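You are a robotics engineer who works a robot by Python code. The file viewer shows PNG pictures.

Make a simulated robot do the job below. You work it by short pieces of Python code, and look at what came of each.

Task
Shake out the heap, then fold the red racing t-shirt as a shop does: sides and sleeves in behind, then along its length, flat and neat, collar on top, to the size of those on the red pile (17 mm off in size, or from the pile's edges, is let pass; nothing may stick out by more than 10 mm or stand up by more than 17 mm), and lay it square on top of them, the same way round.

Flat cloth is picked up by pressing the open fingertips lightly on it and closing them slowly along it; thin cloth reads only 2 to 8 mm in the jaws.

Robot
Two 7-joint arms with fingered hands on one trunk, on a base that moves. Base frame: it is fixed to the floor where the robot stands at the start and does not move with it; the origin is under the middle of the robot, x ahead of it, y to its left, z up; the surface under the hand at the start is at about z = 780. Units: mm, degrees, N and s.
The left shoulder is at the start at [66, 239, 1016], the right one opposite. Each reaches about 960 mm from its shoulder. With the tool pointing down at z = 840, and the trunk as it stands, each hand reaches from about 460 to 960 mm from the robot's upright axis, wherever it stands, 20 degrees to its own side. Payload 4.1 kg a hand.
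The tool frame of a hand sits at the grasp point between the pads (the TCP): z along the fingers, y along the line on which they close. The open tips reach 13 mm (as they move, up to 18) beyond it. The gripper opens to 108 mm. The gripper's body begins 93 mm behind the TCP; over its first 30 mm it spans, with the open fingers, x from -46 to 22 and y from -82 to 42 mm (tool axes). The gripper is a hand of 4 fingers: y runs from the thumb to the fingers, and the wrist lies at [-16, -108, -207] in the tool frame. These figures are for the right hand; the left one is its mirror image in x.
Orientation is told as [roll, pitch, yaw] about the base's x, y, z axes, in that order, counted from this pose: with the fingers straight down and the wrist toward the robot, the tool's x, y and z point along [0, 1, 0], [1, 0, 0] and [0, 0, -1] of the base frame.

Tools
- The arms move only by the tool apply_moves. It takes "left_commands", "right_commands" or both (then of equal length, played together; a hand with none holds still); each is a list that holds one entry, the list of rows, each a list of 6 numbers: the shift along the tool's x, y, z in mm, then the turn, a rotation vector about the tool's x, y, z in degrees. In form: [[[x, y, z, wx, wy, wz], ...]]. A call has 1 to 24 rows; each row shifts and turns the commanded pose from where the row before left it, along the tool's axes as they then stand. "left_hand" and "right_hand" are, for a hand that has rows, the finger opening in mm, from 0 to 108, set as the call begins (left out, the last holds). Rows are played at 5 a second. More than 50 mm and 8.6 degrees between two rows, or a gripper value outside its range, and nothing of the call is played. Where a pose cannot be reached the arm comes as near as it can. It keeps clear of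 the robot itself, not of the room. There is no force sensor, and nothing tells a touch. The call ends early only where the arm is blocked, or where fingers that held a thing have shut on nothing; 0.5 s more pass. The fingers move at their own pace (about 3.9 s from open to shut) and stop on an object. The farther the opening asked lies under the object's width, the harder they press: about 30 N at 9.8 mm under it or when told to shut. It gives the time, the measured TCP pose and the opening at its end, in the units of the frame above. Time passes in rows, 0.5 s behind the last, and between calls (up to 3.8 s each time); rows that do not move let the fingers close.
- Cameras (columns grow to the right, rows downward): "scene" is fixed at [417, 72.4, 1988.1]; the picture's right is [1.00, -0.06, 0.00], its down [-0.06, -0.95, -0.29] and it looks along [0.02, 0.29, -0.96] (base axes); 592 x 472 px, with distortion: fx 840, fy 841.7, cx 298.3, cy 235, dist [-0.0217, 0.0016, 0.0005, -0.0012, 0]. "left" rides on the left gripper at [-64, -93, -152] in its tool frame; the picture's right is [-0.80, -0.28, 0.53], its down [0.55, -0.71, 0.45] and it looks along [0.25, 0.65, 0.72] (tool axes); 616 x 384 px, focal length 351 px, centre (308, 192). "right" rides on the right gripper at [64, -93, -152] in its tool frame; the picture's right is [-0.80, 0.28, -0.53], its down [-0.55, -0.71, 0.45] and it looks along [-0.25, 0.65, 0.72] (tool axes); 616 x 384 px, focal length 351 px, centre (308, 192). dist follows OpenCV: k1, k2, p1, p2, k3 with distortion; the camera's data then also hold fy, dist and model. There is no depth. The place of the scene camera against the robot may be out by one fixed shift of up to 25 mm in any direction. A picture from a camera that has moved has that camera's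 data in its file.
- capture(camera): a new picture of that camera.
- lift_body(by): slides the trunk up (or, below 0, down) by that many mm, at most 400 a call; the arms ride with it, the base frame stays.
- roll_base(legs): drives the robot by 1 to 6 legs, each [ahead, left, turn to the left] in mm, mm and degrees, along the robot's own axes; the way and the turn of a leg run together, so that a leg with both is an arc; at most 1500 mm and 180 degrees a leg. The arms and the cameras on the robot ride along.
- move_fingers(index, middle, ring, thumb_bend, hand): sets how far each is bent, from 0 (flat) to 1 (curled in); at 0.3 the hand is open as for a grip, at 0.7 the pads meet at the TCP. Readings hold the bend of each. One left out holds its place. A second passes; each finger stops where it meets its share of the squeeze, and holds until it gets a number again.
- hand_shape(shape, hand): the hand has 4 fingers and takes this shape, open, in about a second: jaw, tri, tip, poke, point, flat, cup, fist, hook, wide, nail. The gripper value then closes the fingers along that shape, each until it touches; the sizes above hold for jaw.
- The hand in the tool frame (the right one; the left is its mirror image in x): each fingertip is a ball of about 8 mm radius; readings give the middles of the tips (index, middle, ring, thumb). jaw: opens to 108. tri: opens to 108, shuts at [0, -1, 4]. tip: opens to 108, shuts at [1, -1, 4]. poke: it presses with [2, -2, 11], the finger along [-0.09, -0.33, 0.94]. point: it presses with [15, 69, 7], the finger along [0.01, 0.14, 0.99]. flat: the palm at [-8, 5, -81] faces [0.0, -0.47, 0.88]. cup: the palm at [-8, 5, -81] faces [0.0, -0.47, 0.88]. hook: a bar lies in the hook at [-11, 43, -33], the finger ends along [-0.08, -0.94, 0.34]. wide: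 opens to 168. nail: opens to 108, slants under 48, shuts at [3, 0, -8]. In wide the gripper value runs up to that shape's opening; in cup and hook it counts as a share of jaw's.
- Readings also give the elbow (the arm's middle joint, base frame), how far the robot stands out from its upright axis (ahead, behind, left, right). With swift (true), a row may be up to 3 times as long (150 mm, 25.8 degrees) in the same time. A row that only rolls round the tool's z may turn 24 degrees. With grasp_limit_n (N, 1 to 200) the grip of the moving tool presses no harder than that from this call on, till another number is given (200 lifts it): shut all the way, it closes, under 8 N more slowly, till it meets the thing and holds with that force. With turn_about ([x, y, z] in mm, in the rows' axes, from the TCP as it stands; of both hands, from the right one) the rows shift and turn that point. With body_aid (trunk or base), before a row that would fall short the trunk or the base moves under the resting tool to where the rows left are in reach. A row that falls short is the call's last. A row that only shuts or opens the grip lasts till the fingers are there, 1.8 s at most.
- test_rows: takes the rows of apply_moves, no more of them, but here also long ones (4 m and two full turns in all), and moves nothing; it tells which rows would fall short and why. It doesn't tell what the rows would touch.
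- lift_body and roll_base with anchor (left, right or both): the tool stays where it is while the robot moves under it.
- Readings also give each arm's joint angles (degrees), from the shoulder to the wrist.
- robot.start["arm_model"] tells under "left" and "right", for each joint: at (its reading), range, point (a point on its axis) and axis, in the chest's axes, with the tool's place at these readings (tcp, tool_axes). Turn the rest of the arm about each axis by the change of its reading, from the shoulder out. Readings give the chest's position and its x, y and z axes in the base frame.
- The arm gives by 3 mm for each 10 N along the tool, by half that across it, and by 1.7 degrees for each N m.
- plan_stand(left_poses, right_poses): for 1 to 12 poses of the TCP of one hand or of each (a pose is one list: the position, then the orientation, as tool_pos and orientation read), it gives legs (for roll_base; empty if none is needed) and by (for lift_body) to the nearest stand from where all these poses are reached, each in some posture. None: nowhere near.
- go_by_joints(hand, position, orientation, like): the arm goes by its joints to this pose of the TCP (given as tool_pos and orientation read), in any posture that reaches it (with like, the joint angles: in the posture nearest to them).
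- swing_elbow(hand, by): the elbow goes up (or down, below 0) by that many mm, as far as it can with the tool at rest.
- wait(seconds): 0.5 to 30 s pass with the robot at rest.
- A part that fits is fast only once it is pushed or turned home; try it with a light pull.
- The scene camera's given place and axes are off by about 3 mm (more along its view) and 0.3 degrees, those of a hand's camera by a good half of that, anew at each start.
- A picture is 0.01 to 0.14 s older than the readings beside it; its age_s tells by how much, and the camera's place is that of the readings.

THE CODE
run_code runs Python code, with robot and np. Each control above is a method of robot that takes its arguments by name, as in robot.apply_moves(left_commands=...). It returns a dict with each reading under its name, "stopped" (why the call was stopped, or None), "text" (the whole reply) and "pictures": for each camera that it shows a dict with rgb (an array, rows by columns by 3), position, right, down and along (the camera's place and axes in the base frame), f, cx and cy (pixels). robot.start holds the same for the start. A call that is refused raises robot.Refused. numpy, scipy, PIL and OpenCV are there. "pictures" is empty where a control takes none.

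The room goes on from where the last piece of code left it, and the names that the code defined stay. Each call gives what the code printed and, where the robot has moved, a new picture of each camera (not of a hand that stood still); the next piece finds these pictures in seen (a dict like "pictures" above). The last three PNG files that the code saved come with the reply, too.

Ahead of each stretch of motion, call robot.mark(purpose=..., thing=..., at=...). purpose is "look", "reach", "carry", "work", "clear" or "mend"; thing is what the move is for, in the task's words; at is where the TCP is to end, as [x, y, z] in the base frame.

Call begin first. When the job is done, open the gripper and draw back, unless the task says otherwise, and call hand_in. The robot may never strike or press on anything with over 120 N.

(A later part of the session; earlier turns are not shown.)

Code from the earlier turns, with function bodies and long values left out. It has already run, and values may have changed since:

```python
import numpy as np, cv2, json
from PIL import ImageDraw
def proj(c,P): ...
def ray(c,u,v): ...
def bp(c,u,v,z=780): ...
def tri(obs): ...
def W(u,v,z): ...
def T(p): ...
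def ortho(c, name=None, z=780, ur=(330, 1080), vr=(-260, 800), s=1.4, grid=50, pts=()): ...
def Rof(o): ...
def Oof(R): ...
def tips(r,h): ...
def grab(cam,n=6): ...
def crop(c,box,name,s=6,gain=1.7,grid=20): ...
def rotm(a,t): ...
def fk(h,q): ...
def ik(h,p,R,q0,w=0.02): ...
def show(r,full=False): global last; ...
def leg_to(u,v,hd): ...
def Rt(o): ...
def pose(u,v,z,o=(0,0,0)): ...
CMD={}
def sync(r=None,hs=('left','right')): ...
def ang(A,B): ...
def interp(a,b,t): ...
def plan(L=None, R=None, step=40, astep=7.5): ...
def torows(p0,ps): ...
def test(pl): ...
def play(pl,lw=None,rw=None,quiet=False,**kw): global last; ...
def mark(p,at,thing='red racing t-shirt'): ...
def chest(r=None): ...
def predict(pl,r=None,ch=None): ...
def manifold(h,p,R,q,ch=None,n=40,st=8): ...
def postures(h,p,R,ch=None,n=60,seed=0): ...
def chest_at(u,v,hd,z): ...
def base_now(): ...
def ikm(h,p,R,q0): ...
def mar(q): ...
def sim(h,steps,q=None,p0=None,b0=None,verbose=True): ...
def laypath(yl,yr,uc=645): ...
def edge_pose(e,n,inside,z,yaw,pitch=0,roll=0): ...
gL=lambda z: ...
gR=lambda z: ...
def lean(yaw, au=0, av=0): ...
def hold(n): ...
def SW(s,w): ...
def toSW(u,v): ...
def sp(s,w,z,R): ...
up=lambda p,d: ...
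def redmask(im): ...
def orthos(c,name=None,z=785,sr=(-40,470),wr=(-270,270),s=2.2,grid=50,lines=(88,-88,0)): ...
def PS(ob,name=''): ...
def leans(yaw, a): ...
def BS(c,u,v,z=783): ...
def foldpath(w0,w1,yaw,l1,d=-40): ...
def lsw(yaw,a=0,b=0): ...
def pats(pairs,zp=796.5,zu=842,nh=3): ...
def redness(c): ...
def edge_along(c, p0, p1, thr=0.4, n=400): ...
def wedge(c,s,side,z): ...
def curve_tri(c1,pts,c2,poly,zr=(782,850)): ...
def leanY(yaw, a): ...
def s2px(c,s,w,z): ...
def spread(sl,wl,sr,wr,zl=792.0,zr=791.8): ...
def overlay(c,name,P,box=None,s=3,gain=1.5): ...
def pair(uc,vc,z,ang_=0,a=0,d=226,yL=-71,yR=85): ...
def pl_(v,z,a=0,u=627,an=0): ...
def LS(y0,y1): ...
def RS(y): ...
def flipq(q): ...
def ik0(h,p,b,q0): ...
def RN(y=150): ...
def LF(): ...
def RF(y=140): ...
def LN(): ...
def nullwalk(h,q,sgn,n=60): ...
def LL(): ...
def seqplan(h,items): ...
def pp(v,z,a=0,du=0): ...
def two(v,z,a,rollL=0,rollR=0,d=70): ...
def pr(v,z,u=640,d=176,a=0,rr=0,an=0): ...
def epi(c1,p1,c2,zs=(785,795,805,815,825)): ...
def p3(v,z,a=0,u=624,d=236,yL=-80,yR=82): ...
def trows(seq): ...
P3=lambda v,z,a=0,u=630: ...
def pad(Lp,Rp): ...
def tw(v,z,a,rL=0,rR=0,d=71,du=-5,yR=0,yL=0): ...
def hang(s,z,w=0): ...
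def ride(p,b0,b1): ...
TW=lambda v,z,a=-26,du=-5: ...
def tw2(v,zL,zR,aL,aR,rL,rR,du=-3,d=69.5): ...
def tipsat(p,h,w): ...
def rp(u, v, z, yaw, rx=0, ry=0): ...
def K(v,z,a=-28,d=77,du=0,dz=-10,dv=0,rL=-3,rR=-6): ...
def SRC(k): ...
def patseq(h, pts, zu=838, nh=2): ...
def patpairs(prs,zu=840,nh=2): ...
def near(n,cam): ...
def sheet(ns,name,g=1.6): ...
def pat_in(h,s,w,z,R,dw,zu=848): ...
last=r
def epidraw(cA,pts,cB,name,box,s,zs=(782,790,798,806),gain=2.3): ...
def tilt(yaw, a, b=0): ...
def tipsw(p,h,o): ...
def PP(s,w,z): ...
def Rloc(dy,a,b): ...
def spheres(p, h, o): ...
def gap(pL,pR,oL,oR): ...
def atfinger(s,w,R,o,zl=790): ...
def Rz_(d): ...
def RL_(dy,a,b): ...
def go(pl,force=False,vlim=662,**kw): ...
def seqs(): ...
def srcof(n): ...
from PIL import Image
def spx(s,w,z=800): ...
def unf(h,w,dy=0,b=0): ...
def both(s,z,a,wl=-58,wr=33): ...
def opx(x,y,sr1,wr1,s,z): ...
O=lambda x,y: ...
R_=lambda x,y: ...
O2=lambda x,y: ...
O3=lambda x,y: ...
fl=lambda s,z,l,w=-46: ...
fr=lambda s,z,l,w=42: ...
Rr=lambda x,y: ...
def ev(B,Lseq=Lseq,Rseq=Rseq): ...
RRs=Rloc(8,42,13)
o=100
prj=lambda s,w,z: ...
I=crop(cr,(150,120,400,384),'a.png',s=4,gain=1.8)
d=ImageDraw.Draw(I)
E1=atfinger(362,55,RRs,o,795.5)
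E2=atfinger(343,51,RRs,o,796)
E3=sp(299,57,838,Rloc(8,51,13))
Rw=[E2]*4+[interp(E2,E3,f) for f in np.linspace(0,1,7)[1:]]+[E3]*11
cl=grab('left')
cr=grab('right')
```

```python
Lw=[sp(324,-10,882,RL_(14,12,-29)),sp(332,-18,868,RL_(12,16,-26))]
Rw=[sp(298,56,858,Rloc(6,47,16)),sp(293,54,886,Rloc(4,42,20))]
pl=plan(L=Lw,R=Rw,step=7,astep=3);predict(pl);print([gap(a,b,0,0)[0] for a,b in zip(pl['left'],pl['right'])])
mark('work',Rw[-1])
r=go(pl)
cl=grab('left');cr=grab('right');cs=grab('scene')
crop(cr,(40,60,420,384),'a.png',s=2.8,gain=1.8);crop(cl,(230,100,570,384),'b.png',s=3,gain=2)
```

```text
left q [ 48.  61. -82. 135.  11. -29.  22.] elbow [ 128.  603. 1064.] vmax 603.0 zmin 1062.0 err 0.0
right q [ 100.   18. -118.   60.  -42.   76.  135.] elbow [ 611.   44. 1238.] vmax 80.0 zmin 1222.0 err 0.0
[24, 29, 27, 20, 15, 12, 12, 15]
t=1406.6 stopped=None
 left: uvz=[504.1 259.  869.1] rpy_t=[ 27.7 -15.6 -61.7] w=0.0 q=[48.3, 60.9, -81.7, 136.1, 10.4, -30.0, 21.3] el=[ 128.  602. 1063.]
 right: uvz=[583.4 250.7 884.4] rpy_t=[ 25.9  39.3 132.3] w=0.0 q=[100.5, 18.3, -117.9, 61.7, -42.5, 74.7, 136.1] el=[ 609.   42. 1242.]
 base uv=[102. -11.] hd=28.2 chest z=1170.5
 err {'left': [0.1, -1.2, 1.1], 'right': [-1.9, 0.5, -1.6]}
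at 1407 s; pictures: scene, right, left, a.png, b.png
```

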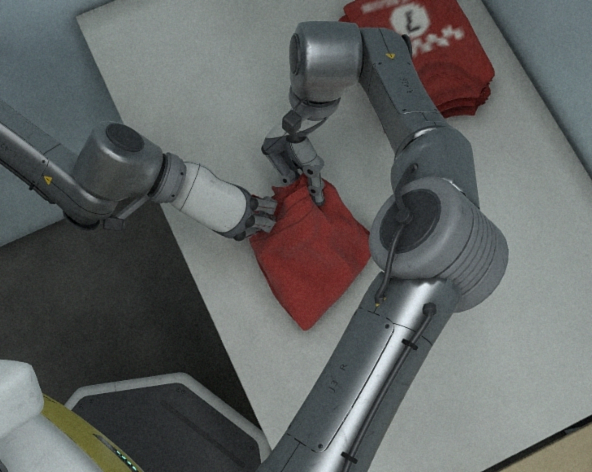

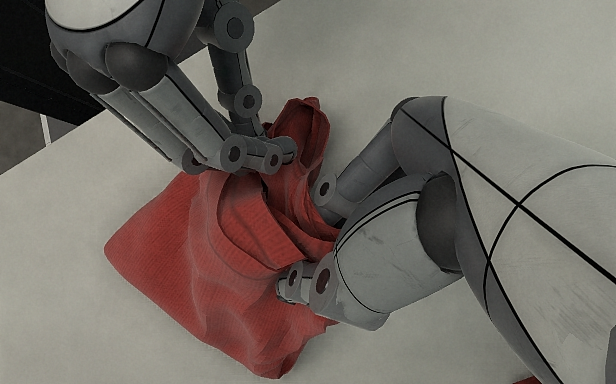

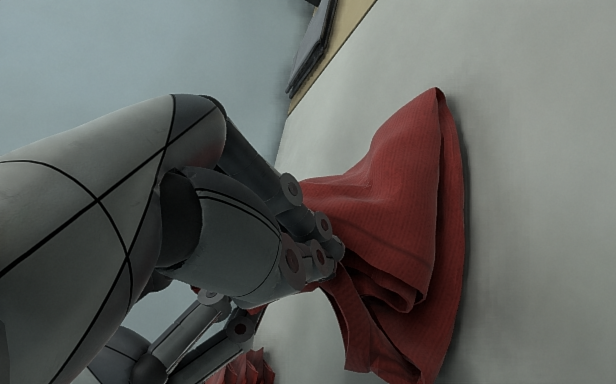

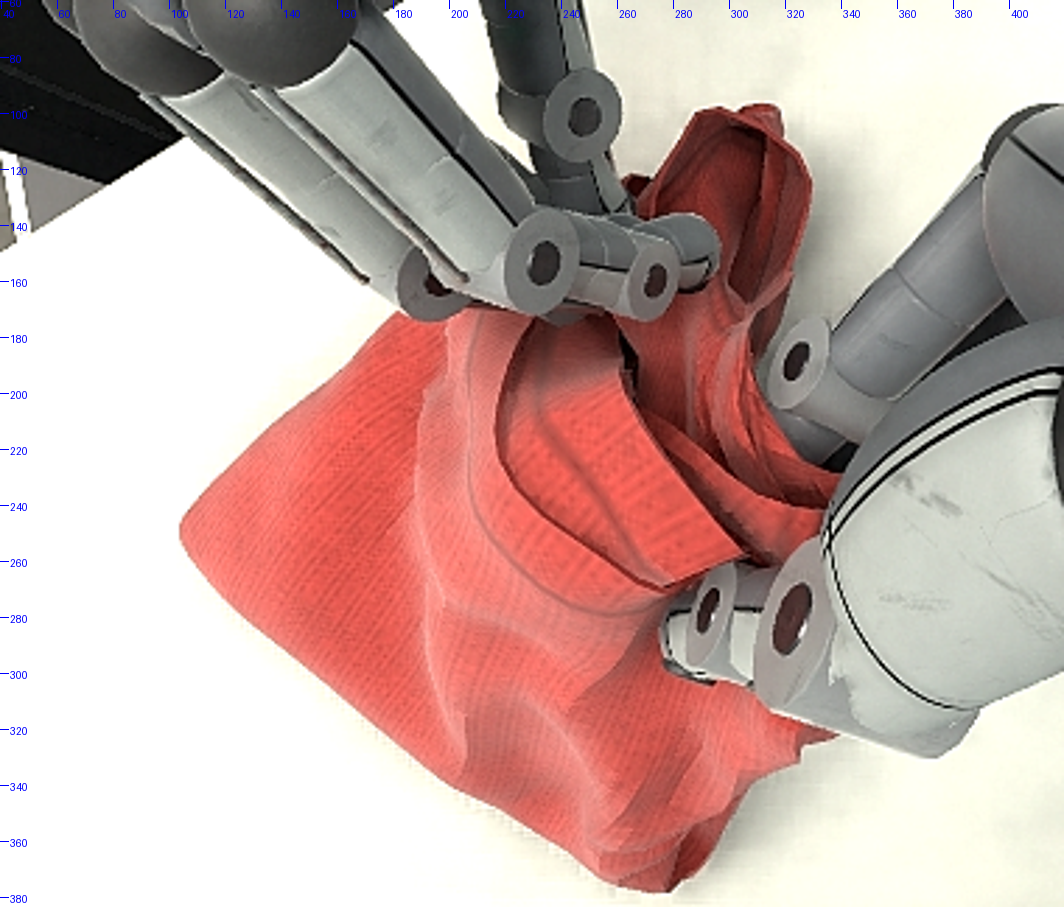

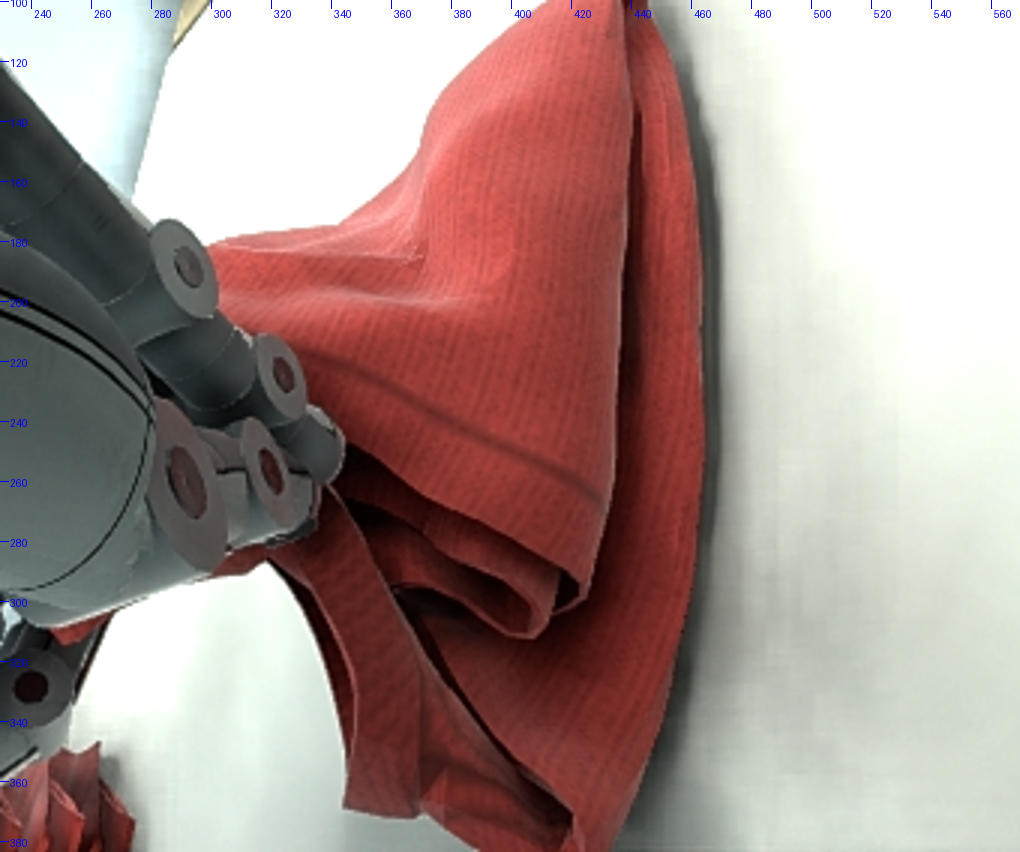

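```python
PS([(cs,305,330),(cl,438,88),(cr,104,248)],'near fold corner')
for p in [(424,297),(344,368),(407,311),(464,220),(458,310),(445,360),(435,384)]: print(p,[BS(cl,*p,z).tolist() for z in (785,795,810,825,840)])
for p in [(295,99),(313,98),(328,123),(322,158),(265,123),(276,376)]: print('r',p,[BS(cr,*p,z).tolist() for z in (785,795,810,825,840)])
print(orthos(cs,'a.png',z=795,sr=(130,400),wr=(-115,115),s=4,grid=20,lines=()))
epidraw(cl,[(424,297),(344,368),(407,311),(435,384),(375,372)],cr,'b.png',(180,60,380,220),5.5,zs=(795,810,825,840))
```

```text
near fold corner [183.9 -79.6] [500.8  99.8 794.1] [[-1.8, 0.5], [-0.8, 0.7], [0.3, 2.8]]
(424, 297) [[324.0, -9.0], [331.0, -19.0], [341.0, -33.0], [351.0, -47.0], [361.0, -61.0]]
(344, 368) [[340.0, 88.0], [346.0, 72.0], [355.0, 49.0], [363.0, 26.0], [372.0, 3.0]]
(407, 311) [[326.0, 8.0], [333.0, -2.0], [343.0, -18.0], [353.0, -34.0], [363.0, -49.0]]
(464, 220) [[294.0, -55.0], [303.0, -62.0], [315.0, -71.0], [328.0, -81.0], [341.0, -91.0]]
(458, 310) [[342.0, -32.0], [348.0, -40.0], [356.0, -52.0], [364.0, -63.0], [373.0, -75.0]]
(445, 360) [[364.0, -14.0], [368.0, -23.0], [374.0, -36.0], [381.0, -50.0], [387.0, -64.0]]
(435, 384) [[373.0, -3.0], [377.0, -13.0], [382.0, -27.0], [388.0, -42.0], [393.0, -56.0]]
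r (295, 99) [[380.0, -35.0], [378.0, -32.0], [375.0, -28.0], [372.0, -24.0], [370.0, -19.0]]
r (313, 98) [[389.0, -24.0], [387.0, -21.0], [384.0, -18.0], [381.0, -14.0], [377.0, -10.0]]
r (328, 123) [[380.0, -1.0], [379.0, 1.0], [376.0, 3.0], [373.0, 6.0], [370.0, 9.0]]
r (322, 158) [[355.0, 13.0], [354.0, 14.0], [352.0, 16.0], [351.0, 18.0], [349.0, 20.0]]
r (265, 123) [[349.0, -43.0], [348.0, -40.0], [347.0, -35.0], [346.0, -30.0], [344.0, -25.0]]
r (276, 376) [[194.0, 93.0], [199.0, 91.0], [206.0, 89.0], [213.0, 87.0], [220.0, 84.0]]
{190: (-79, 72), 220: (-76, 96), 250: (-70, 97), 280: (-59, 104), 310: (-47, 112), 340: (26, 96)}
(424, 297) [331. -19.]
(344, 368) [346.  72.]
(407, 311) [333.  -2.]
(435, 384) [377. -13.]
(375, 372) [358.  36.]
at 1407 s; pictures: a.png, b.png
```

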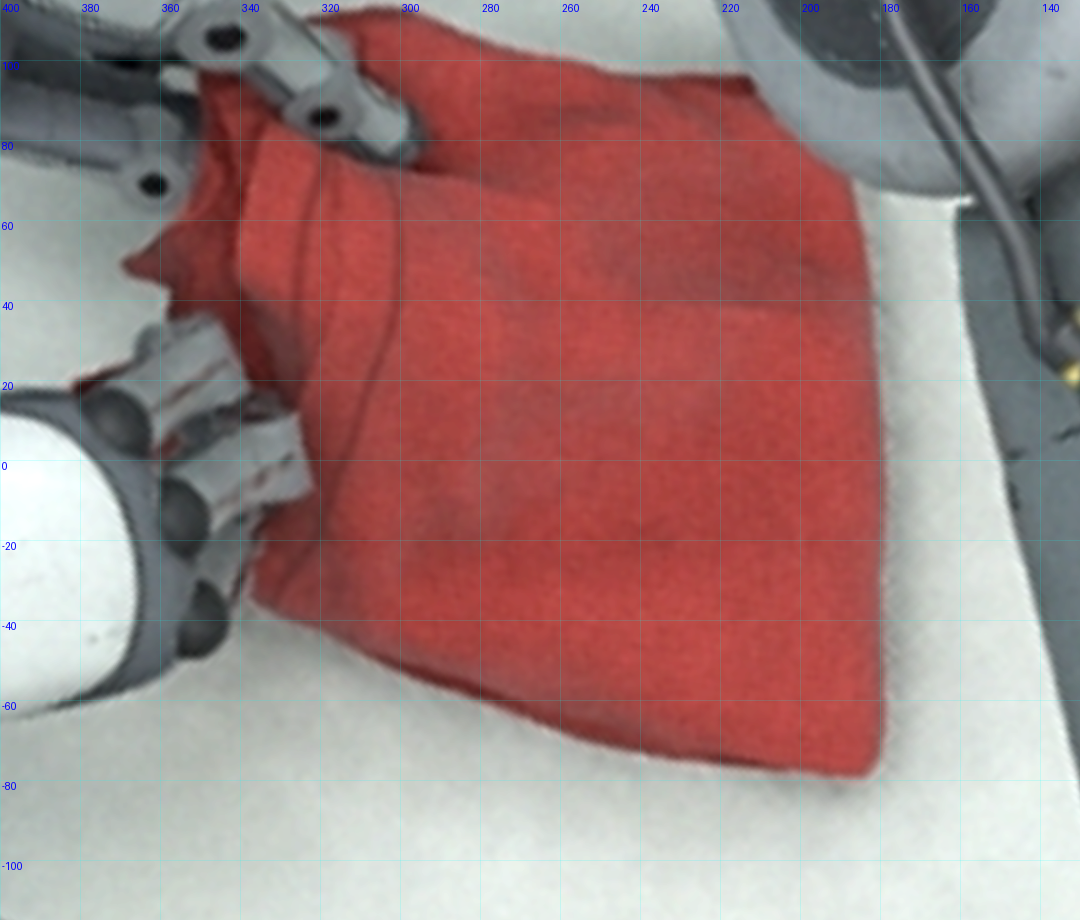

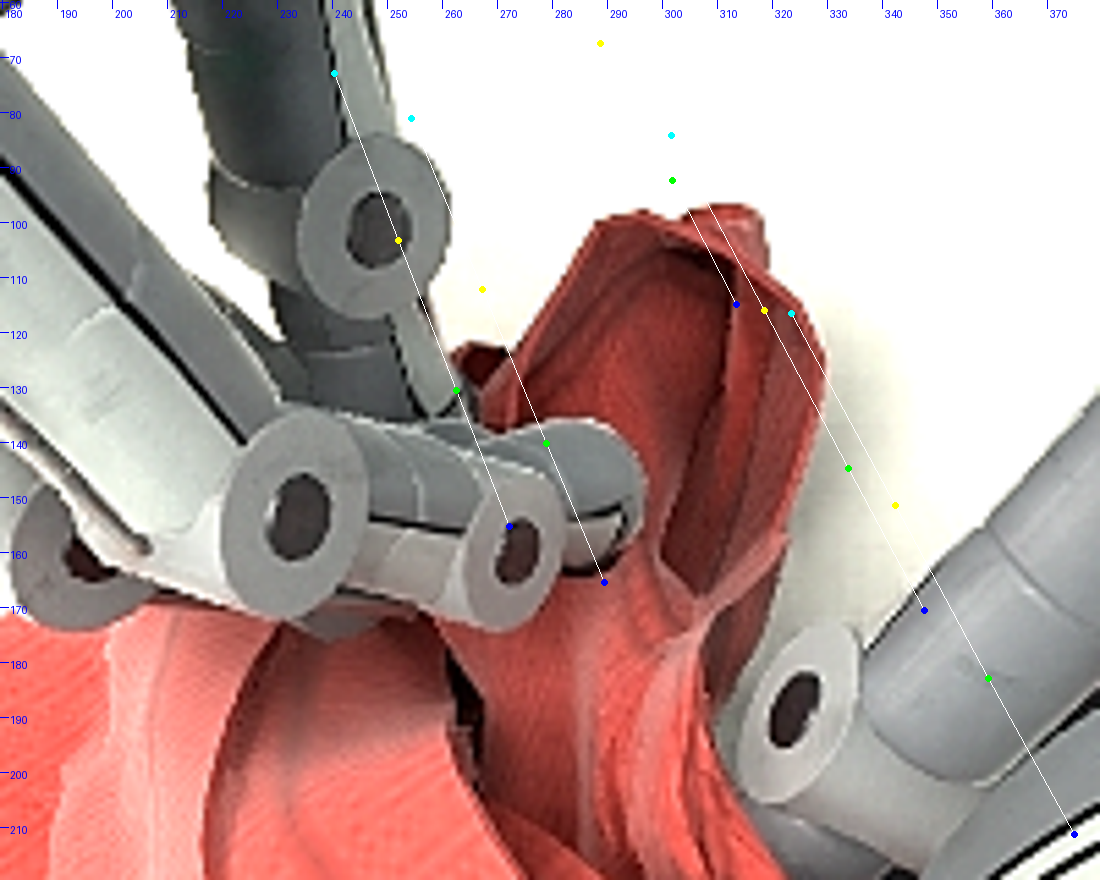

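```python
L0=CMD['left']
Lw=[(L0[0]-L0[1][:,1]*d,L0[1]) for d in (2,5,8,11,14,17)]
sv=CMD['left'];CMD['left']=Lw[-1]
PRE=sp(398,-28,848,RL_(4,44,-24))
Lw+=plan(L=[sp(378,-32,868,RL_(9,28,-25)),PRE],step=[9,9],astep=3.5)['left'];CMD['left']=sv
predict({'left':Lw});print([gap(a,CMD['right'],60,0)[0] for a in Lw]);print(tipsw(PRE,'left',80))
A,ra=spheres(PRE,'left',80);print((A[:,2]-ra).min())
mark('reach',PRE)
r=go({'left':Lw},lw=80)
cl0,cr0,cs0=cl,cr,cs
cl=grab('left');cr=grab('right');cs=grab('scene')
crop(cr,(120,40,420,300),'a.png',s=3.6,gain=1.8);crop(cl,(200,120,520,384),'b.png',s=3.4,gain=2)
orthos(cs,'c.png',z=805,sr=(160,420),wr=(-115,115),s=3.6,grid=20,lines=())
```

```text
left q [ 42.  69. -85. 112.  12.  35.  13.] elbow [  70.  611. 1074.] vmax 614.0 zmin 1064.0 err 0.0
[11, 11, 11, 11, 11, 12, 17, 20, 25, 29, 29, 30, 31, 32, 34, 36]
[[360.0, -44.0, 872.5], [361.0, -27.0, 880.7], [366.0, -12.0, 890.6], [432.0, -13.0, 817.7]]
804.2270996982664
t=1411.0 stopped=None
 left: uvz=[470.4 318.3 846.7] rpy_t=[ 32.3 -40.7 -83.8] w=81.0 q=[42.5, 68.8, -85.4, 112.6, 12.3, 34.2, 12.0] el=[  68.  612. 1076.]
 right: uvz=[584.8 250.8 885.5] rpy_t=[ 26.2  38.9 132.5] w=0.0 q=[100.4, 18.5, -117.7, 61.5, -42.3, 75.0, 135.6] el=[ 611.   40. 1242.]
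 base uv=[102. -11.] hd=28.2 chest z=1170.5
 err {'left': [-0.2, 0.3, -1.3]}
at 1411 s; pictures: scene, left, a.png, b.png, c.png
```

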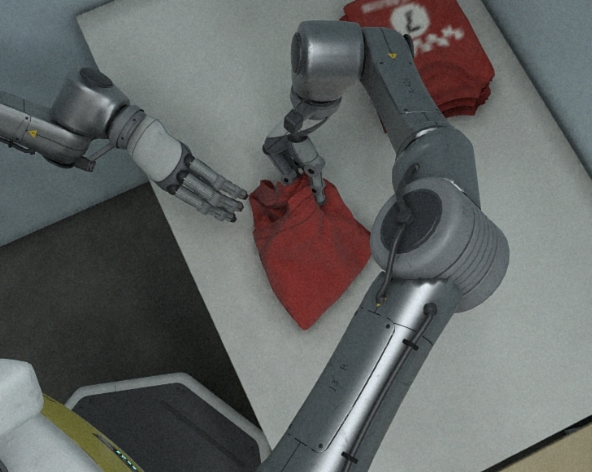

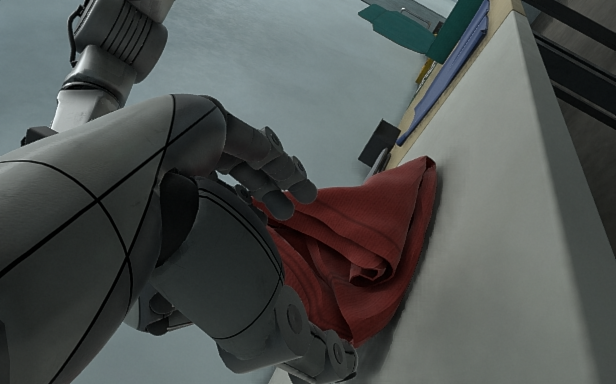

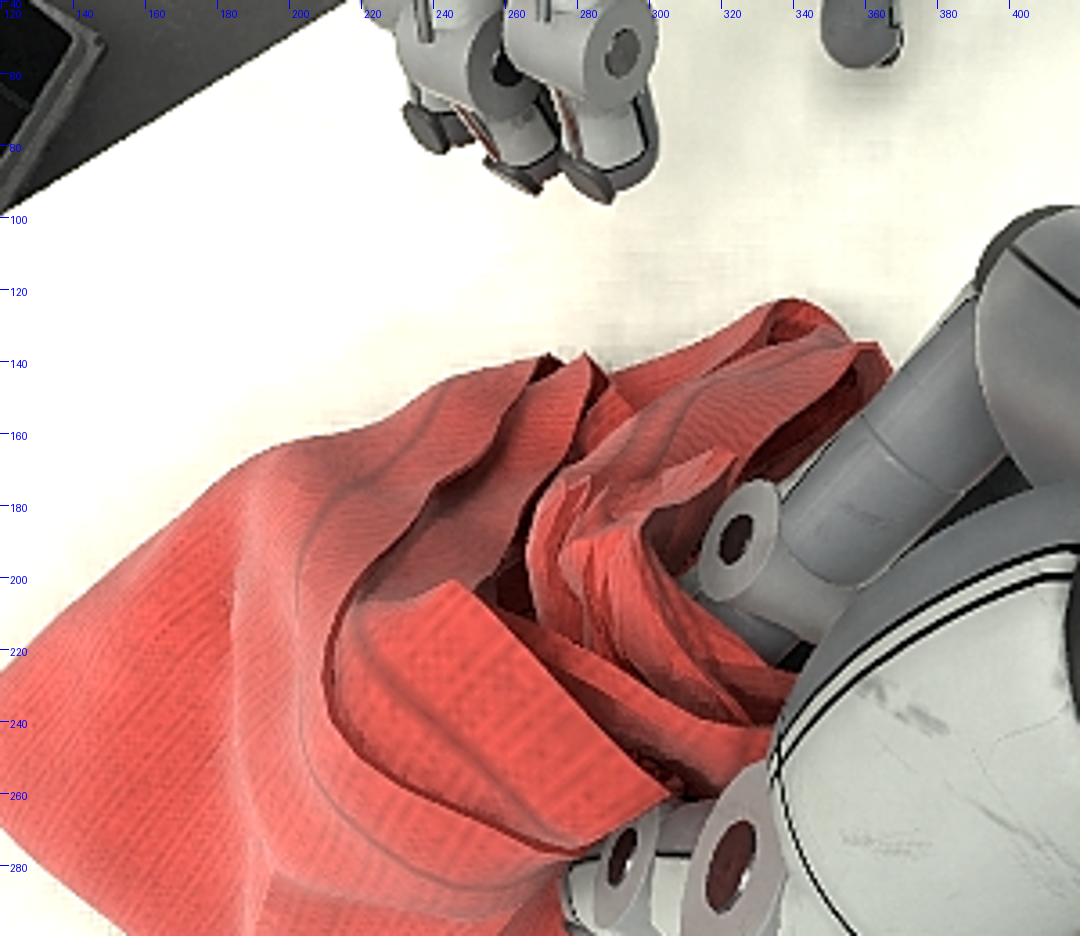

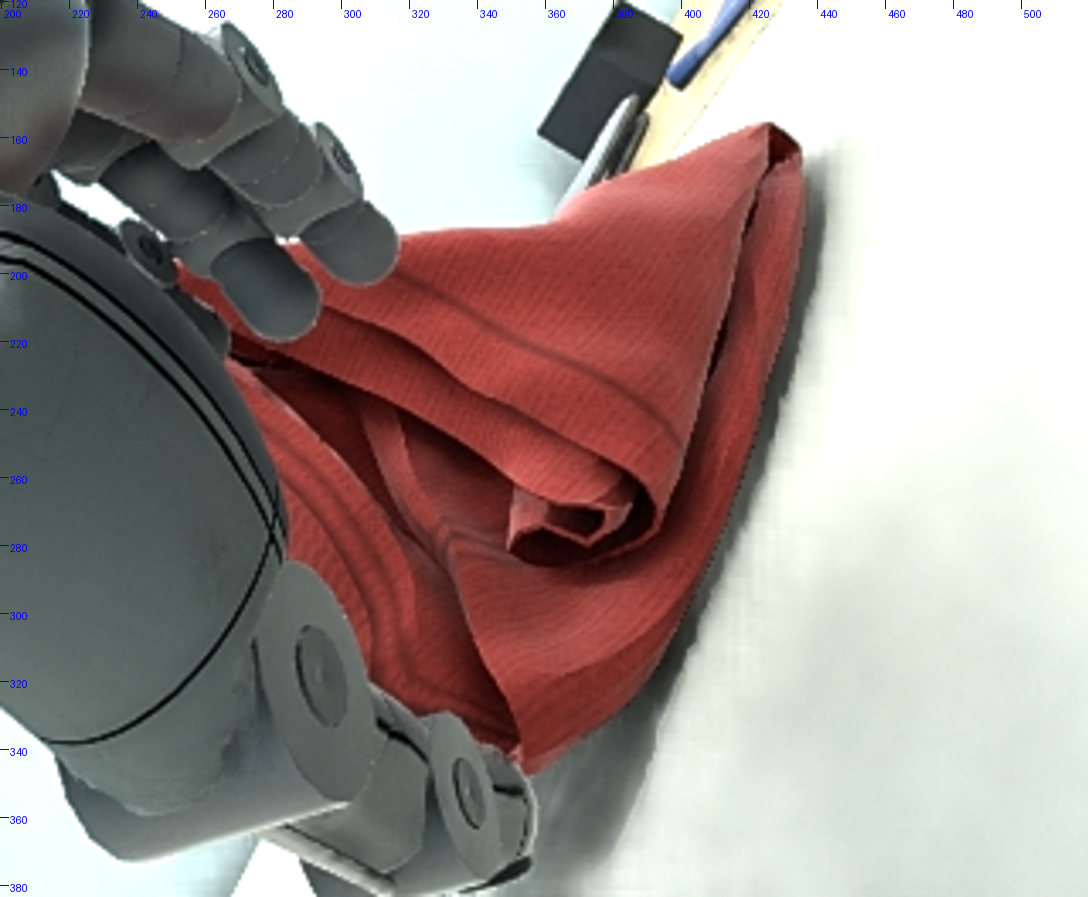

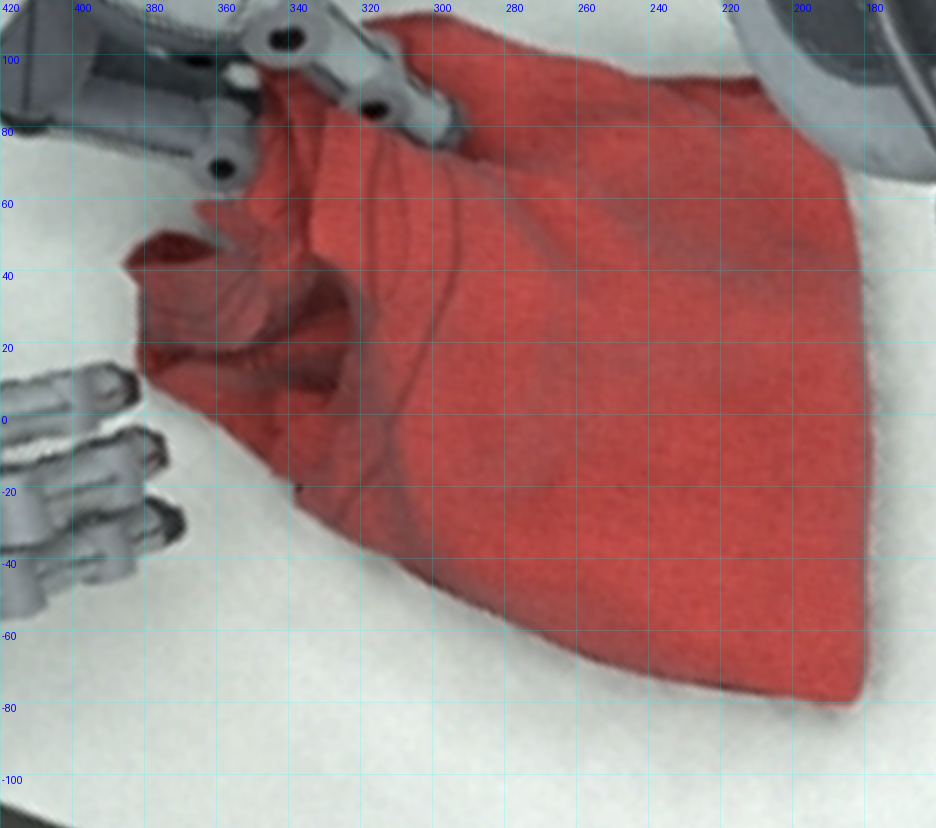

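```python
O4=lambda x,y:opx(x,y,420,115,3.6,805)
PS([(cs,*O4(143,372)),(cr,337,123),(cl,355,346)],'near shoulder corner')
PS([(cs,*O4(123,265)),(cr,360,135)],'near collar tip')
PS([(cs,*O4(296,503)),(cr,272,138),(cl,393,270)],'hem corner')
PS([(cs,*O4(197,207)),(cr,323,166)],'far collar tip')
for p in [(356,347),(372,336),(386,324),(398,305),(412,280),(424,240)]: print(p,[BS(cl,*p,z).tolist() for z in (781,787,793,800,810)])
Image.fromarray(np.uint8(np.clip(cl['rgb'][240:384,280:460]*1.45,0,255))).resize((1080,864),Image.BICUBIC).save('a.png')
```

```text
near shoulder corner [382.4  11.1] [512.7 317.8 799.4] [[-1.1, 0.6], [4.5, 2.0], [1.1, -4.4]]
near collar tip [374.3  31.4] [534.6 317.7 846. ] [[-0.3, -0.2], [-0.4, 0.8]]
hem corner [340.7 -24.2] [495.  266.  797.1] [[-0.9, 0.1], [2.1, 2.1], [0.2, -2.3]]
far collar tip [338.9  31.9] [547.9 284.8 903.8] [[-0.7, -0.2], [-0.4, 2.1]]
(356, 347) [[334.0, 52.0], [352.0, 38.0], [369.0, 25.0], [390.0, 8.0], [420.0, -15.0]]
(372, 336) [[345.0, 28.0], [362.0, 16.0], [379.0, 4.0], [399.0, -10.0], [427.0, -30.0]]
(386, 324) [[352.0, 9.0], [368.0, -1.0], [384.0, -12.0], [403.0, -24.0], [431.0, -41.0]]
(398, 305) [[346.0, -5.0], [363.0, -15.0], [380.0, -24.0], [400.0, -35.0], [428.0, -50.0]]
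(412, 280) [[337.0, -22.0], [355.0, -30.0], [372.0, -38.0], [393.0, -48.0], [422.0, -61.0]]
(424, 240) [[303.0, -40.0], [323.0, -47.0], [343.0, -53.0], [367.0, -61.0], [400.0, -72.0]]
at 1411 s; pictures: a.png
```

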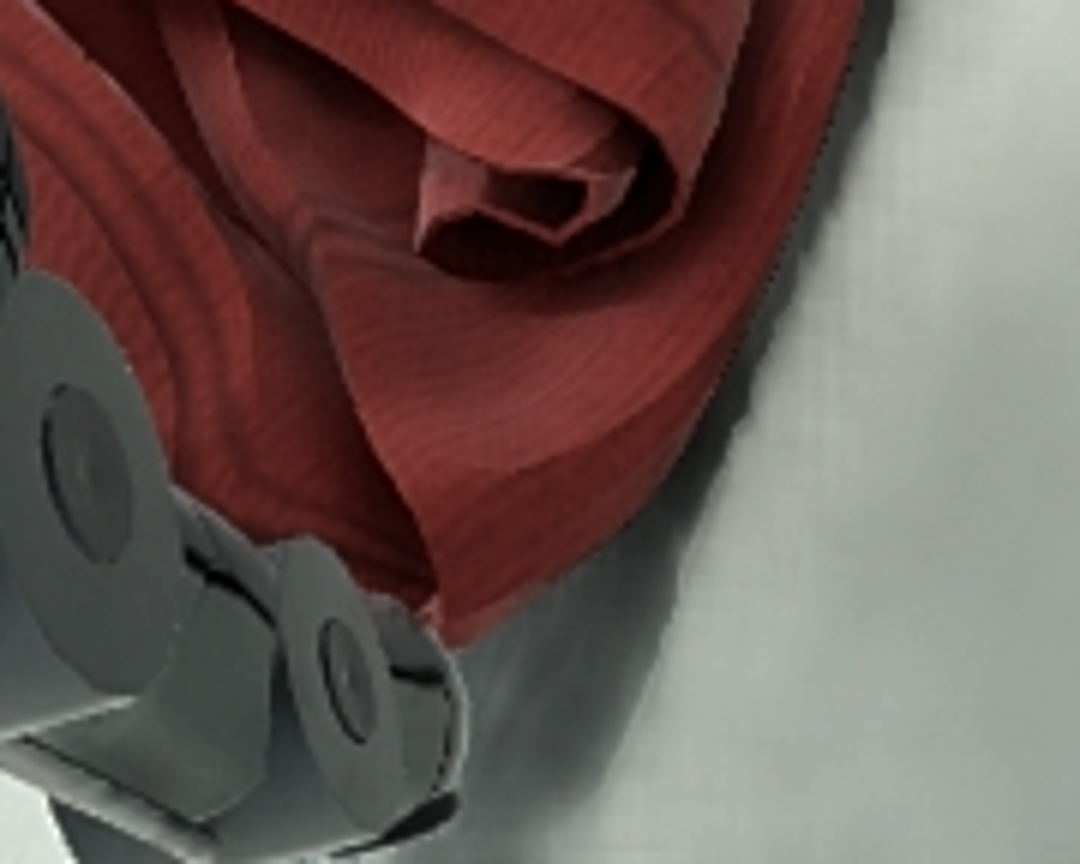

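```python
Rw=[sp(305,68,874,Rloc(4,42,20)),sp(316,80,856,Rloc(4,42,19))]
pl=plan(R=Rw,step=6,astep=3);predict(pl)
mark('work',Rw[-1])
r=go(pl)
cl0,cr0,cs0=cl,cr,cs
cl=grab('left');cr=grab('right');cs=grab('scene')
crop(cr,(120,40,420,300),'a.png',s=3.4,gain=1.8);crop(cl,(230,140,520,384),'b.png',s=3.6,gain=1.7)
orthos(cs,'c.png',z=805,sr=(170,440),wr=(-105,135),s=3.6,grid=20,lines=())
```

```text
right q [  96.   11. -119.   47.  -41.   78.  131.] elbow [ 593.   72. 1198.] vmax 72.0 zmin 1198.0 err 0.0
t=1413.3 stopped=None
 left: uvz=[469.8 317.7 847.1] rpy_t=[ 32.3 -40.6 -83.7] w=81.0 q=[42.5, 68.8, -85.4, 112.9, 12.3, 33.9, 12.0] el=[  68.  612. 1076.]
 right: uvz=[600.  281.9 855.2] rpy_t=[ 25.1  39.1 131.9] w=0.0 q=[96.4, 11.9, -118.9, 48.4, -41.4, 77.8, 131.3] el=[ 593.   69. 1201.]
 base uv=[102. -11.] hd=28.2 chest z=1170.5
 err {'right': [-1.1, 0.8, -0.8]}
at 1413 s; pictures: scene, right, a.png, b.png, c.png
```

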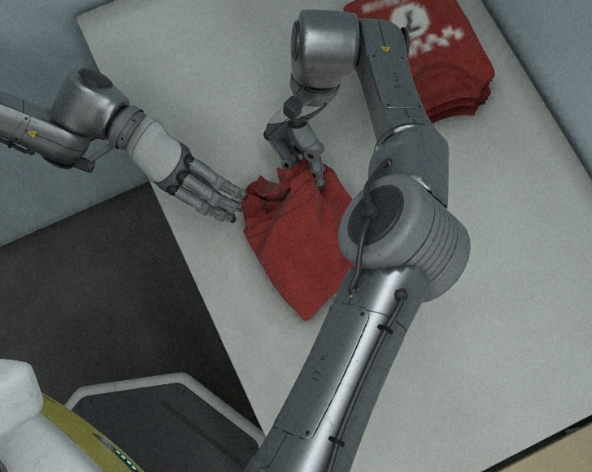

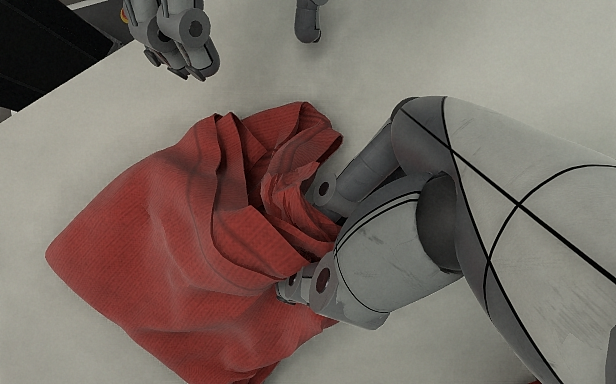

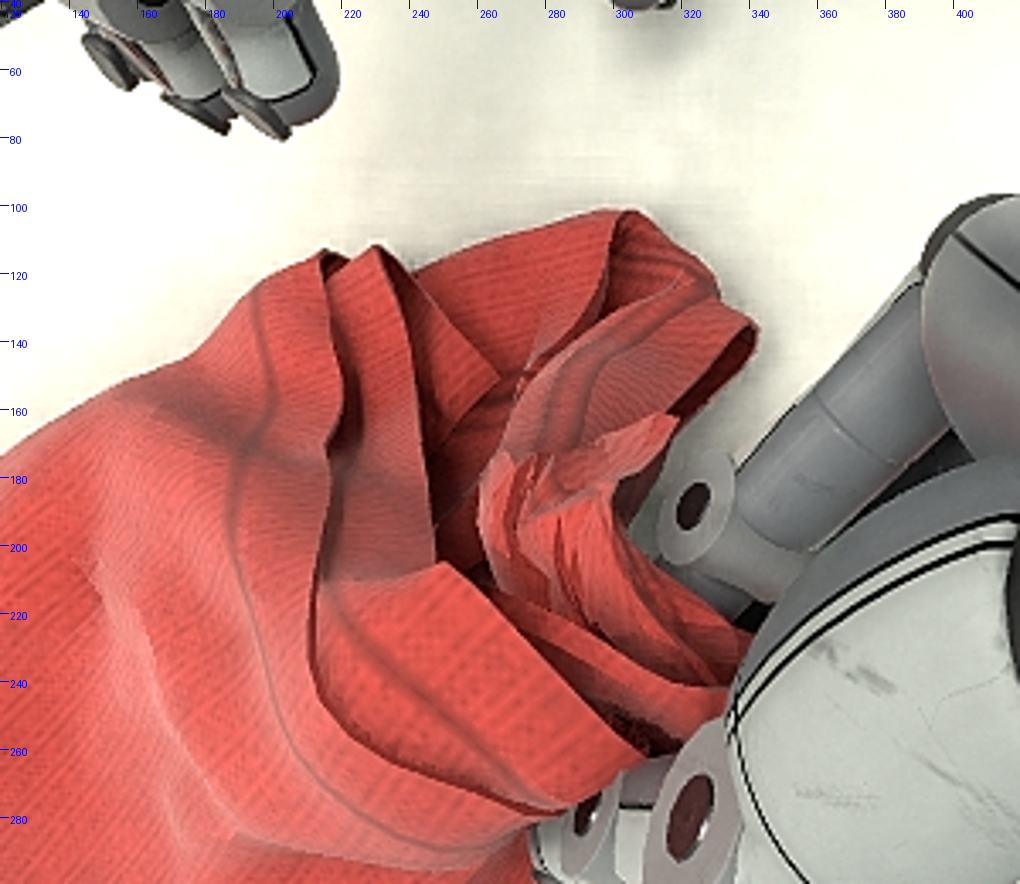

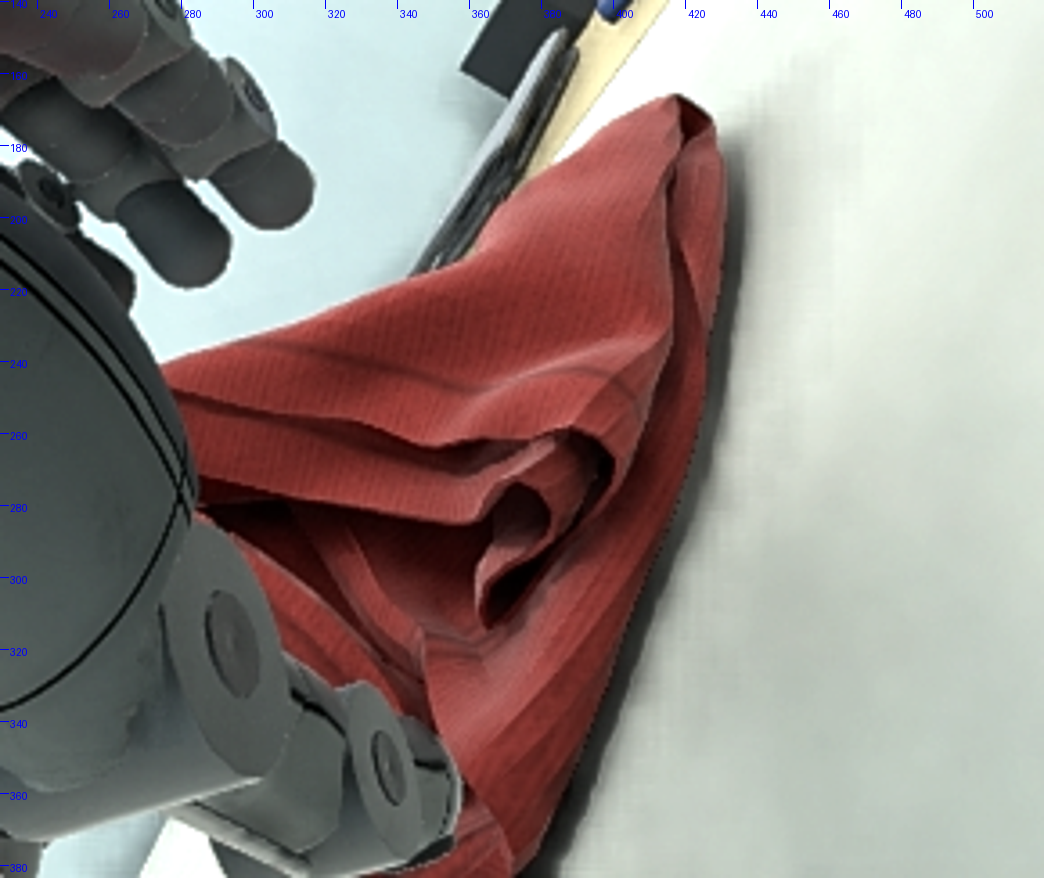

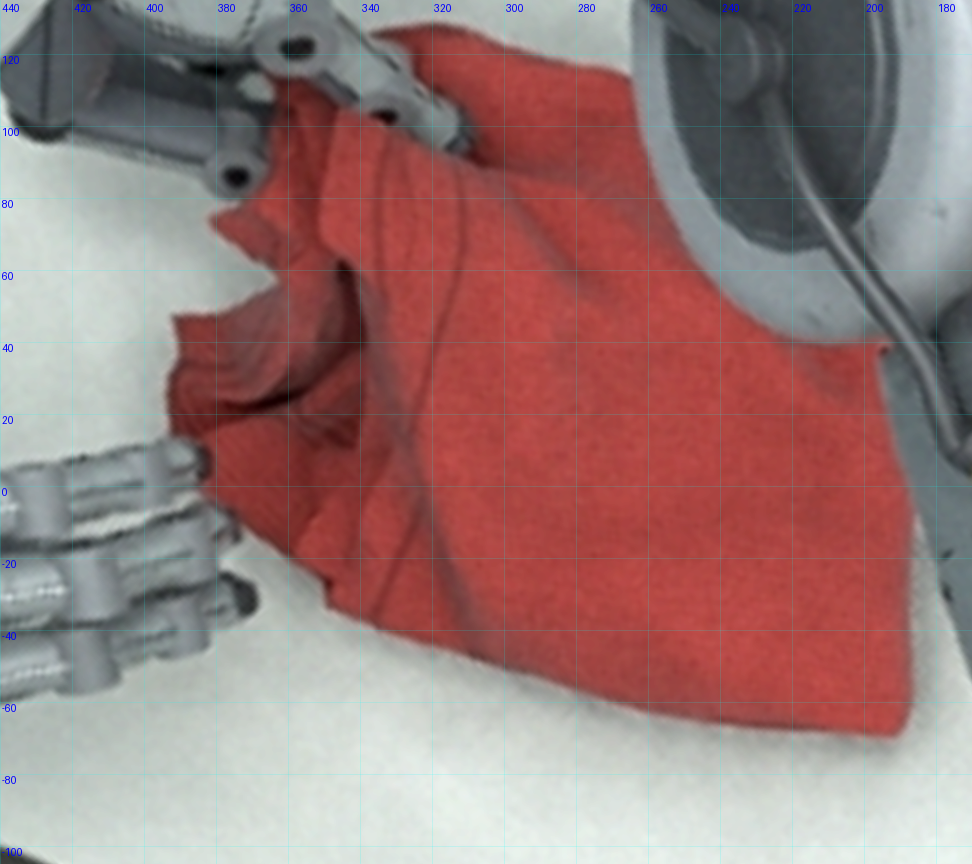

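```python
O5=lambda x,y:opx(x,y,440,135,3.6,805)
Rr=lambda x,y:(120+x/3.4-.5,40+y/3.4-.5)
PS([(cs,*O5(174,316)),(cr,*Rr(752,322))],'near collar tip')
PS([(cs,*O5(210,220)),(cr,*Rr(678,418))],'far collar tip')
PS([(cs,*O5(327,606)),(cr,*Rr(327,250)),(cl,405,262)],'hem corner')
for nm,p in [('shoulder corner',(630,212)),('shoulder end',(720,290)),('tip low',(757,345)),('band low',(690,410)),('band',(630,505)),('side',(480,242))]: print(nm,[BS(cr,*Rr(*p),z).tolist() for z in (785,795,805,815,830)])
for p in [(380,380),(395,335),(410,300),(425,245)]: print(p,[BS(cl,*p,z).tolist() for z in (781,787,793)])
def atthumb(s,w,z,R,o):
    p=sp(s,w,820,R);t=tipsw(p,'left',o)[3]
    return sp(s+(s-t[0]),w+(w-t[1]),820+z-t[2],R)
for R_t in [RL_(0,44,-28),RL_(-10,44,-28),RL_(-10,38,-32)]:
  for s_,w_ in [(410,44),(368,38),(352,-12)]:
    p=atthumb(s_,w_,790.5,R_t,84);A,ra=spheres(p,'left',84);i=(A[:,2]-ra).argmin()
    q,res=sim('left',[(p,None)],verbose=False)
    print(toSW(*T(p[0])[:2]).round(0),p[0][2].round(0),tipsw(p,'left',84)[:3],gap(p,CMD['right'],84,0),(A[:,2]-ra).min().round(0),i,np.round(res[0]))
```

```text
near collar tip [391.9  46.6] [542.2 339.5 807. ] [[-0.5, -0.3], [-0.5, 1.2]]
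far collar tip [362.2  54.7] [560.6 314.9 875.1] [[-0.6, -0.2], [-0.3, 2.0]]
hem corner [351.  -34.9] [481.4 271.8 797.2] [[-1.3, 1.4], [-0.2, 1.3], [-3.2, 2.9]]
shoulder corner [[400.0, 8.0], [398.0, 10.0], [396.0, 13.0], [394.0, 15.0], [391.0, 19.0]]
shoulder end [[398.0, 34.0], [396.0, 35.0], [394.0, 37.0], [392.0, 39.0], [390.0, 41.0]]
tip low [[394.0, 48.0], [392.0, 49.0], [390.0, 50.0], [388.0, 51.0], [386.0, 52.0]]
band low [[374.0, 45.0], [373.0, 46.0], [372.0, 47.0], [371.0, 48.0], [369.0, 50.0]]
band [[349.0, 48.0], [349.0, 49.0], [349.0, 50.0], [349.0, 51.0], [349.0, 52.0]]
side [[374.0, -15.0], [373.0, -11.0], [372.0, -8.0], [371.0, -4.0], [370.0, 1.0]]
(380, 380) [[397.0, 12.0], [409.0, 2.0], [422.0, -9.0]]
(395, 335) [[373.0, -2.0], [387.0, -12.0], [402.0, -21.0]]
(410, 300) [[356.0, -19.0], [372.0, -27.0], [387.0, -36.0]]
(425, 245) [[311.0, -41.0], [330.0, -47.0], [349.0, -54.0]]
[376.  24.] 821.0 [[337.0, 3.0, 845.0], [338.0, 20.0, 854.4], [342.0, 34.0, 865.3]] (14, 14, 1) 777.0 21 [  0. 595.  46.]
[334.  18.] 821.0 [[295.0, -3.0, 845.0], [296.0, 14.0, 854.4], [300.0, 28.0, 865.3]] (26, 14, 0) 777.0 21 [  0. 600.  38.]
[318. -32.] 821.0 [[279.0, -53.0, 845.0], [280.0, -36.0, 854.4], [284.0, -22.0, 865.3]] (77, 14, 0) 777.0 21 [  0. 601.  33.]
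[380.  18.] 821.0 [[346.0, -9.0, 845.0], [343.0, 7.0, 854.4], [344.0, 22.0, 865.3]] (27, 14, 1) 777.0 21 [  0. 604.  43.]
[338.  12.] 821.0 [[304.0, -15.0, 845.0], [301.0, 1.0, 854.4], [302.0, 16.0, 865.3]] (36, 14, 0) 777.0 21 [  0. 601.  41.]
[322. -38.] 821.0 [[288.0, -65.0, 845.0], [285.0, -49.0, 854.4], [286.0, -34.0, 865.3]] (69, 26, 4) 777.0 21 [  0. 602.  37.]
[376.  18.] 816.0 [[338.0, -9.0, 835.5], [336.0, 7.0, 846.0], [337.0, 20.0, 858.1]] (27, 14, 1) 776.0 21 [  0. 605.  41.]
[334.  12.] 816.0 [[296.0, -15.0, 835.5], [294.0, 1.0, 846.0], [295.0, 14.0, 858.1]] (39, 14, 0) 776.0 21 [  0. 602.  39.]
[318. -38.] 816.0 [[280.0, -65.0, 835.5], [278.0, -49.0, 846.0], [279.0, -36.0, 858.1]] (74, 26, 4) 776.0 21 [  0. 603.  34.]
at 1413 s; pictures: none, as the robot has not moved
```

```python
o=106
for R_t in [RL_(-10,40,-22),RL_(-14,38,-20),RL_(-14,40,-26)]:
  print()
  for s_,w_ in [(420,57),(398,57),(376,56),(370,20),(350,-18)]:
    p=atthumb(s_,w_,791,R_t,o);A,ra=spheres(p,'left',o);i=(A[:,2]-ra).argmin()
    q,res=sim('left',[(p,None)],verbose=False)
    print(toSW(*T(p[0])[:2]).round(0),p[0][2].round(0),tipsw(p,'left',o)[0:3:2],gap(p,CMD['right'],o,0),(A[:,2]-ra).min().round(0),i,np.round(res[0]))
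print(np.round([[*toSW(*T(x)[:2]),x[2]] for x in tips(last,'right')],1).tolist())
```

```text
[379.  30.] 826.0 [[334.0, 3.0, 857.0], [332.0, 35.0, 874.2]] (17, 14, 1) 777.0 21 [  0. 594.  50.]
[357.  30.] 826.0 [[312.0, 3.0, 857.0], [310.0, 35.0, 874.2]] (20, 14, 0) 777.0 21 [  0. 604.  42.]
[335.  29.] 826.0 [[290.0, 2.0, 857.0], [288.0, 34.0, 874.2]] (17, 28, 6) 777.0 21 [  0. 603.  41.]
[329.  -7.] 826.0 [[284.0, -34.0, 857.0], [282.0, -2.0, 874.2]] (43, 26, 4) 777.0 21 [  0. 604.  38.]
[309. -45.] 826.0 [[264.0, -72.0, 857.0], [262.0, -40.0, 874.2]] (67, 26, 4) 777.0 21 [  0. 605.  34.]

[379.  29.] 826.0 [[335.0, -0.0, 855.3], [330.0, 33.0, 871.4]] (19, 14, 1) 777.0 21 [  0. 606.  44.]
[357.  29.] 826.0 [[313.0, -0.0, 855.3], [308.0, 33.0, 871.4]] (16, 28, 6) 777.0 21 [  0. 605.  43.]
[335.  28.] 826.0 [[291.0, -1.0, 855.3], [286.0, 32.0, 871.4]] (11, 28, 6) 777.0 21 [  0. 603.  42.]
[329.  -8.] 826.0 [[285.0, -37.0, 855.3], [280.0, -4.0, 871.4]] (35, 26, 4) 777.0 21 [  0. 605.  39.]
[309. -46.] 826.0 [[265.0, -75.0, 855.3], [260.0, -42.0, 871.4]] (59, 26, 4) 777.0 21 [  0. 605.  35.]

[382.  25.] 825.0 [[340.0, -8.0, 854.2], [336.0, 24.0, 873.7]] (27, 14, 1) 776.0 21 [  0. 606.  44.]
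[360.  25.] 825.0 [[318.0, -8.0, 854.2], [314.0, 24.0, 873.7]] (29, 14, 0) 776.0 21 [  0. 604.  43.]
[338.  24.] 825.0 [[296.0, -9.0, 854.2], [292.0, 23.0, 873.7]] (24, 28, 6) 776.0 21 [  0. 602.  42.]
[332. -12.] 825.0 [[290.0, -45.0, 854.2], [286.0, -13.0, 873.7]] (45, 26, 4) 776.0 21 [  0. 604.  39.]
[312. -50.] 825.0 [[270.0, -83.0, 854.2], [266.0, -51.0, 873.7]] (69, 26, 4) 776.0 21 [  0. 604.  35.]
[[315.1, 67.4, 853.1], [316.5, 86.6, 844.9], [319.1, 104.0, 845.2], [304.4, 82.0, 860.8]]
at 1413 s; pictures: none, as the robot has not moved
```

```python
RT_=RL_(-12,40,-25);o=106
T0=atthumb(428,50,801,RT_,o);T1=atthumb(408,57,792,RT_,o)
pl=plan(L=[atthumb(432,15,812,RL_(-4,42,-25),o),T0,T1],step=[10,9,6],astep=3);predict(pl);print(min(gap(p,CMD['right'],o,0)[0] for p in pl['left']))
mark('reach',atthumb(350,-18,791,RT_,o))
r=go(pl,lw=o)
print(np.round([[*toSW(*T(x)[:2]),x[2]] for x in tips(r,'left')],1).tolist())
cl0,cr0,cs0=cl,cr,cs
cl=grab('left');cr=grab('right');cs=grab('scene')
crop(cr,(120,20,420,280),'a.png',s=3.4,gain=1.8);crop(cl,(200,140,490,384),'b.png',s=3.8,gain=2)
```

```text
left q [ 58.  56. -96.  91.   5.  50.  21.] elbow [ 182.  595. 1079.] vmax 613.0 zmin 1079.0 err 0.0
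25
t=1416.2 stopped=None
 left: uvz=[531.9 310.1 825.1] rpy_t=[ 31.6 -36.6 -97.6] w=104.0 q=[57.3, 56.5, -95.8, 92.3, 4.1, 49.2, 21.9] el=[ 178.  595. 1079.]
 right: uvz=[600.3 281.8 855.4] rpy_t=[ 25.   39.1 131.8] w=0.0 q=[96.5, 12.0, -118.9, 48.6, -41.5, 77.6, 131.5] el=[ 593.   69. 1202.]
 base uv=[102. -11.] hd=28.2 chest z=1170.5
 err {'left': [-0.9, -0.0, -1.4]}
[[325.0, -4.4, 854.1], [323.0, 13.2, 862.9], [322.2, 26.9, 872.9], [407.2, 56.5, 791.5]]
at 1416 s; pictures: scene, left, a.png, b.png
```

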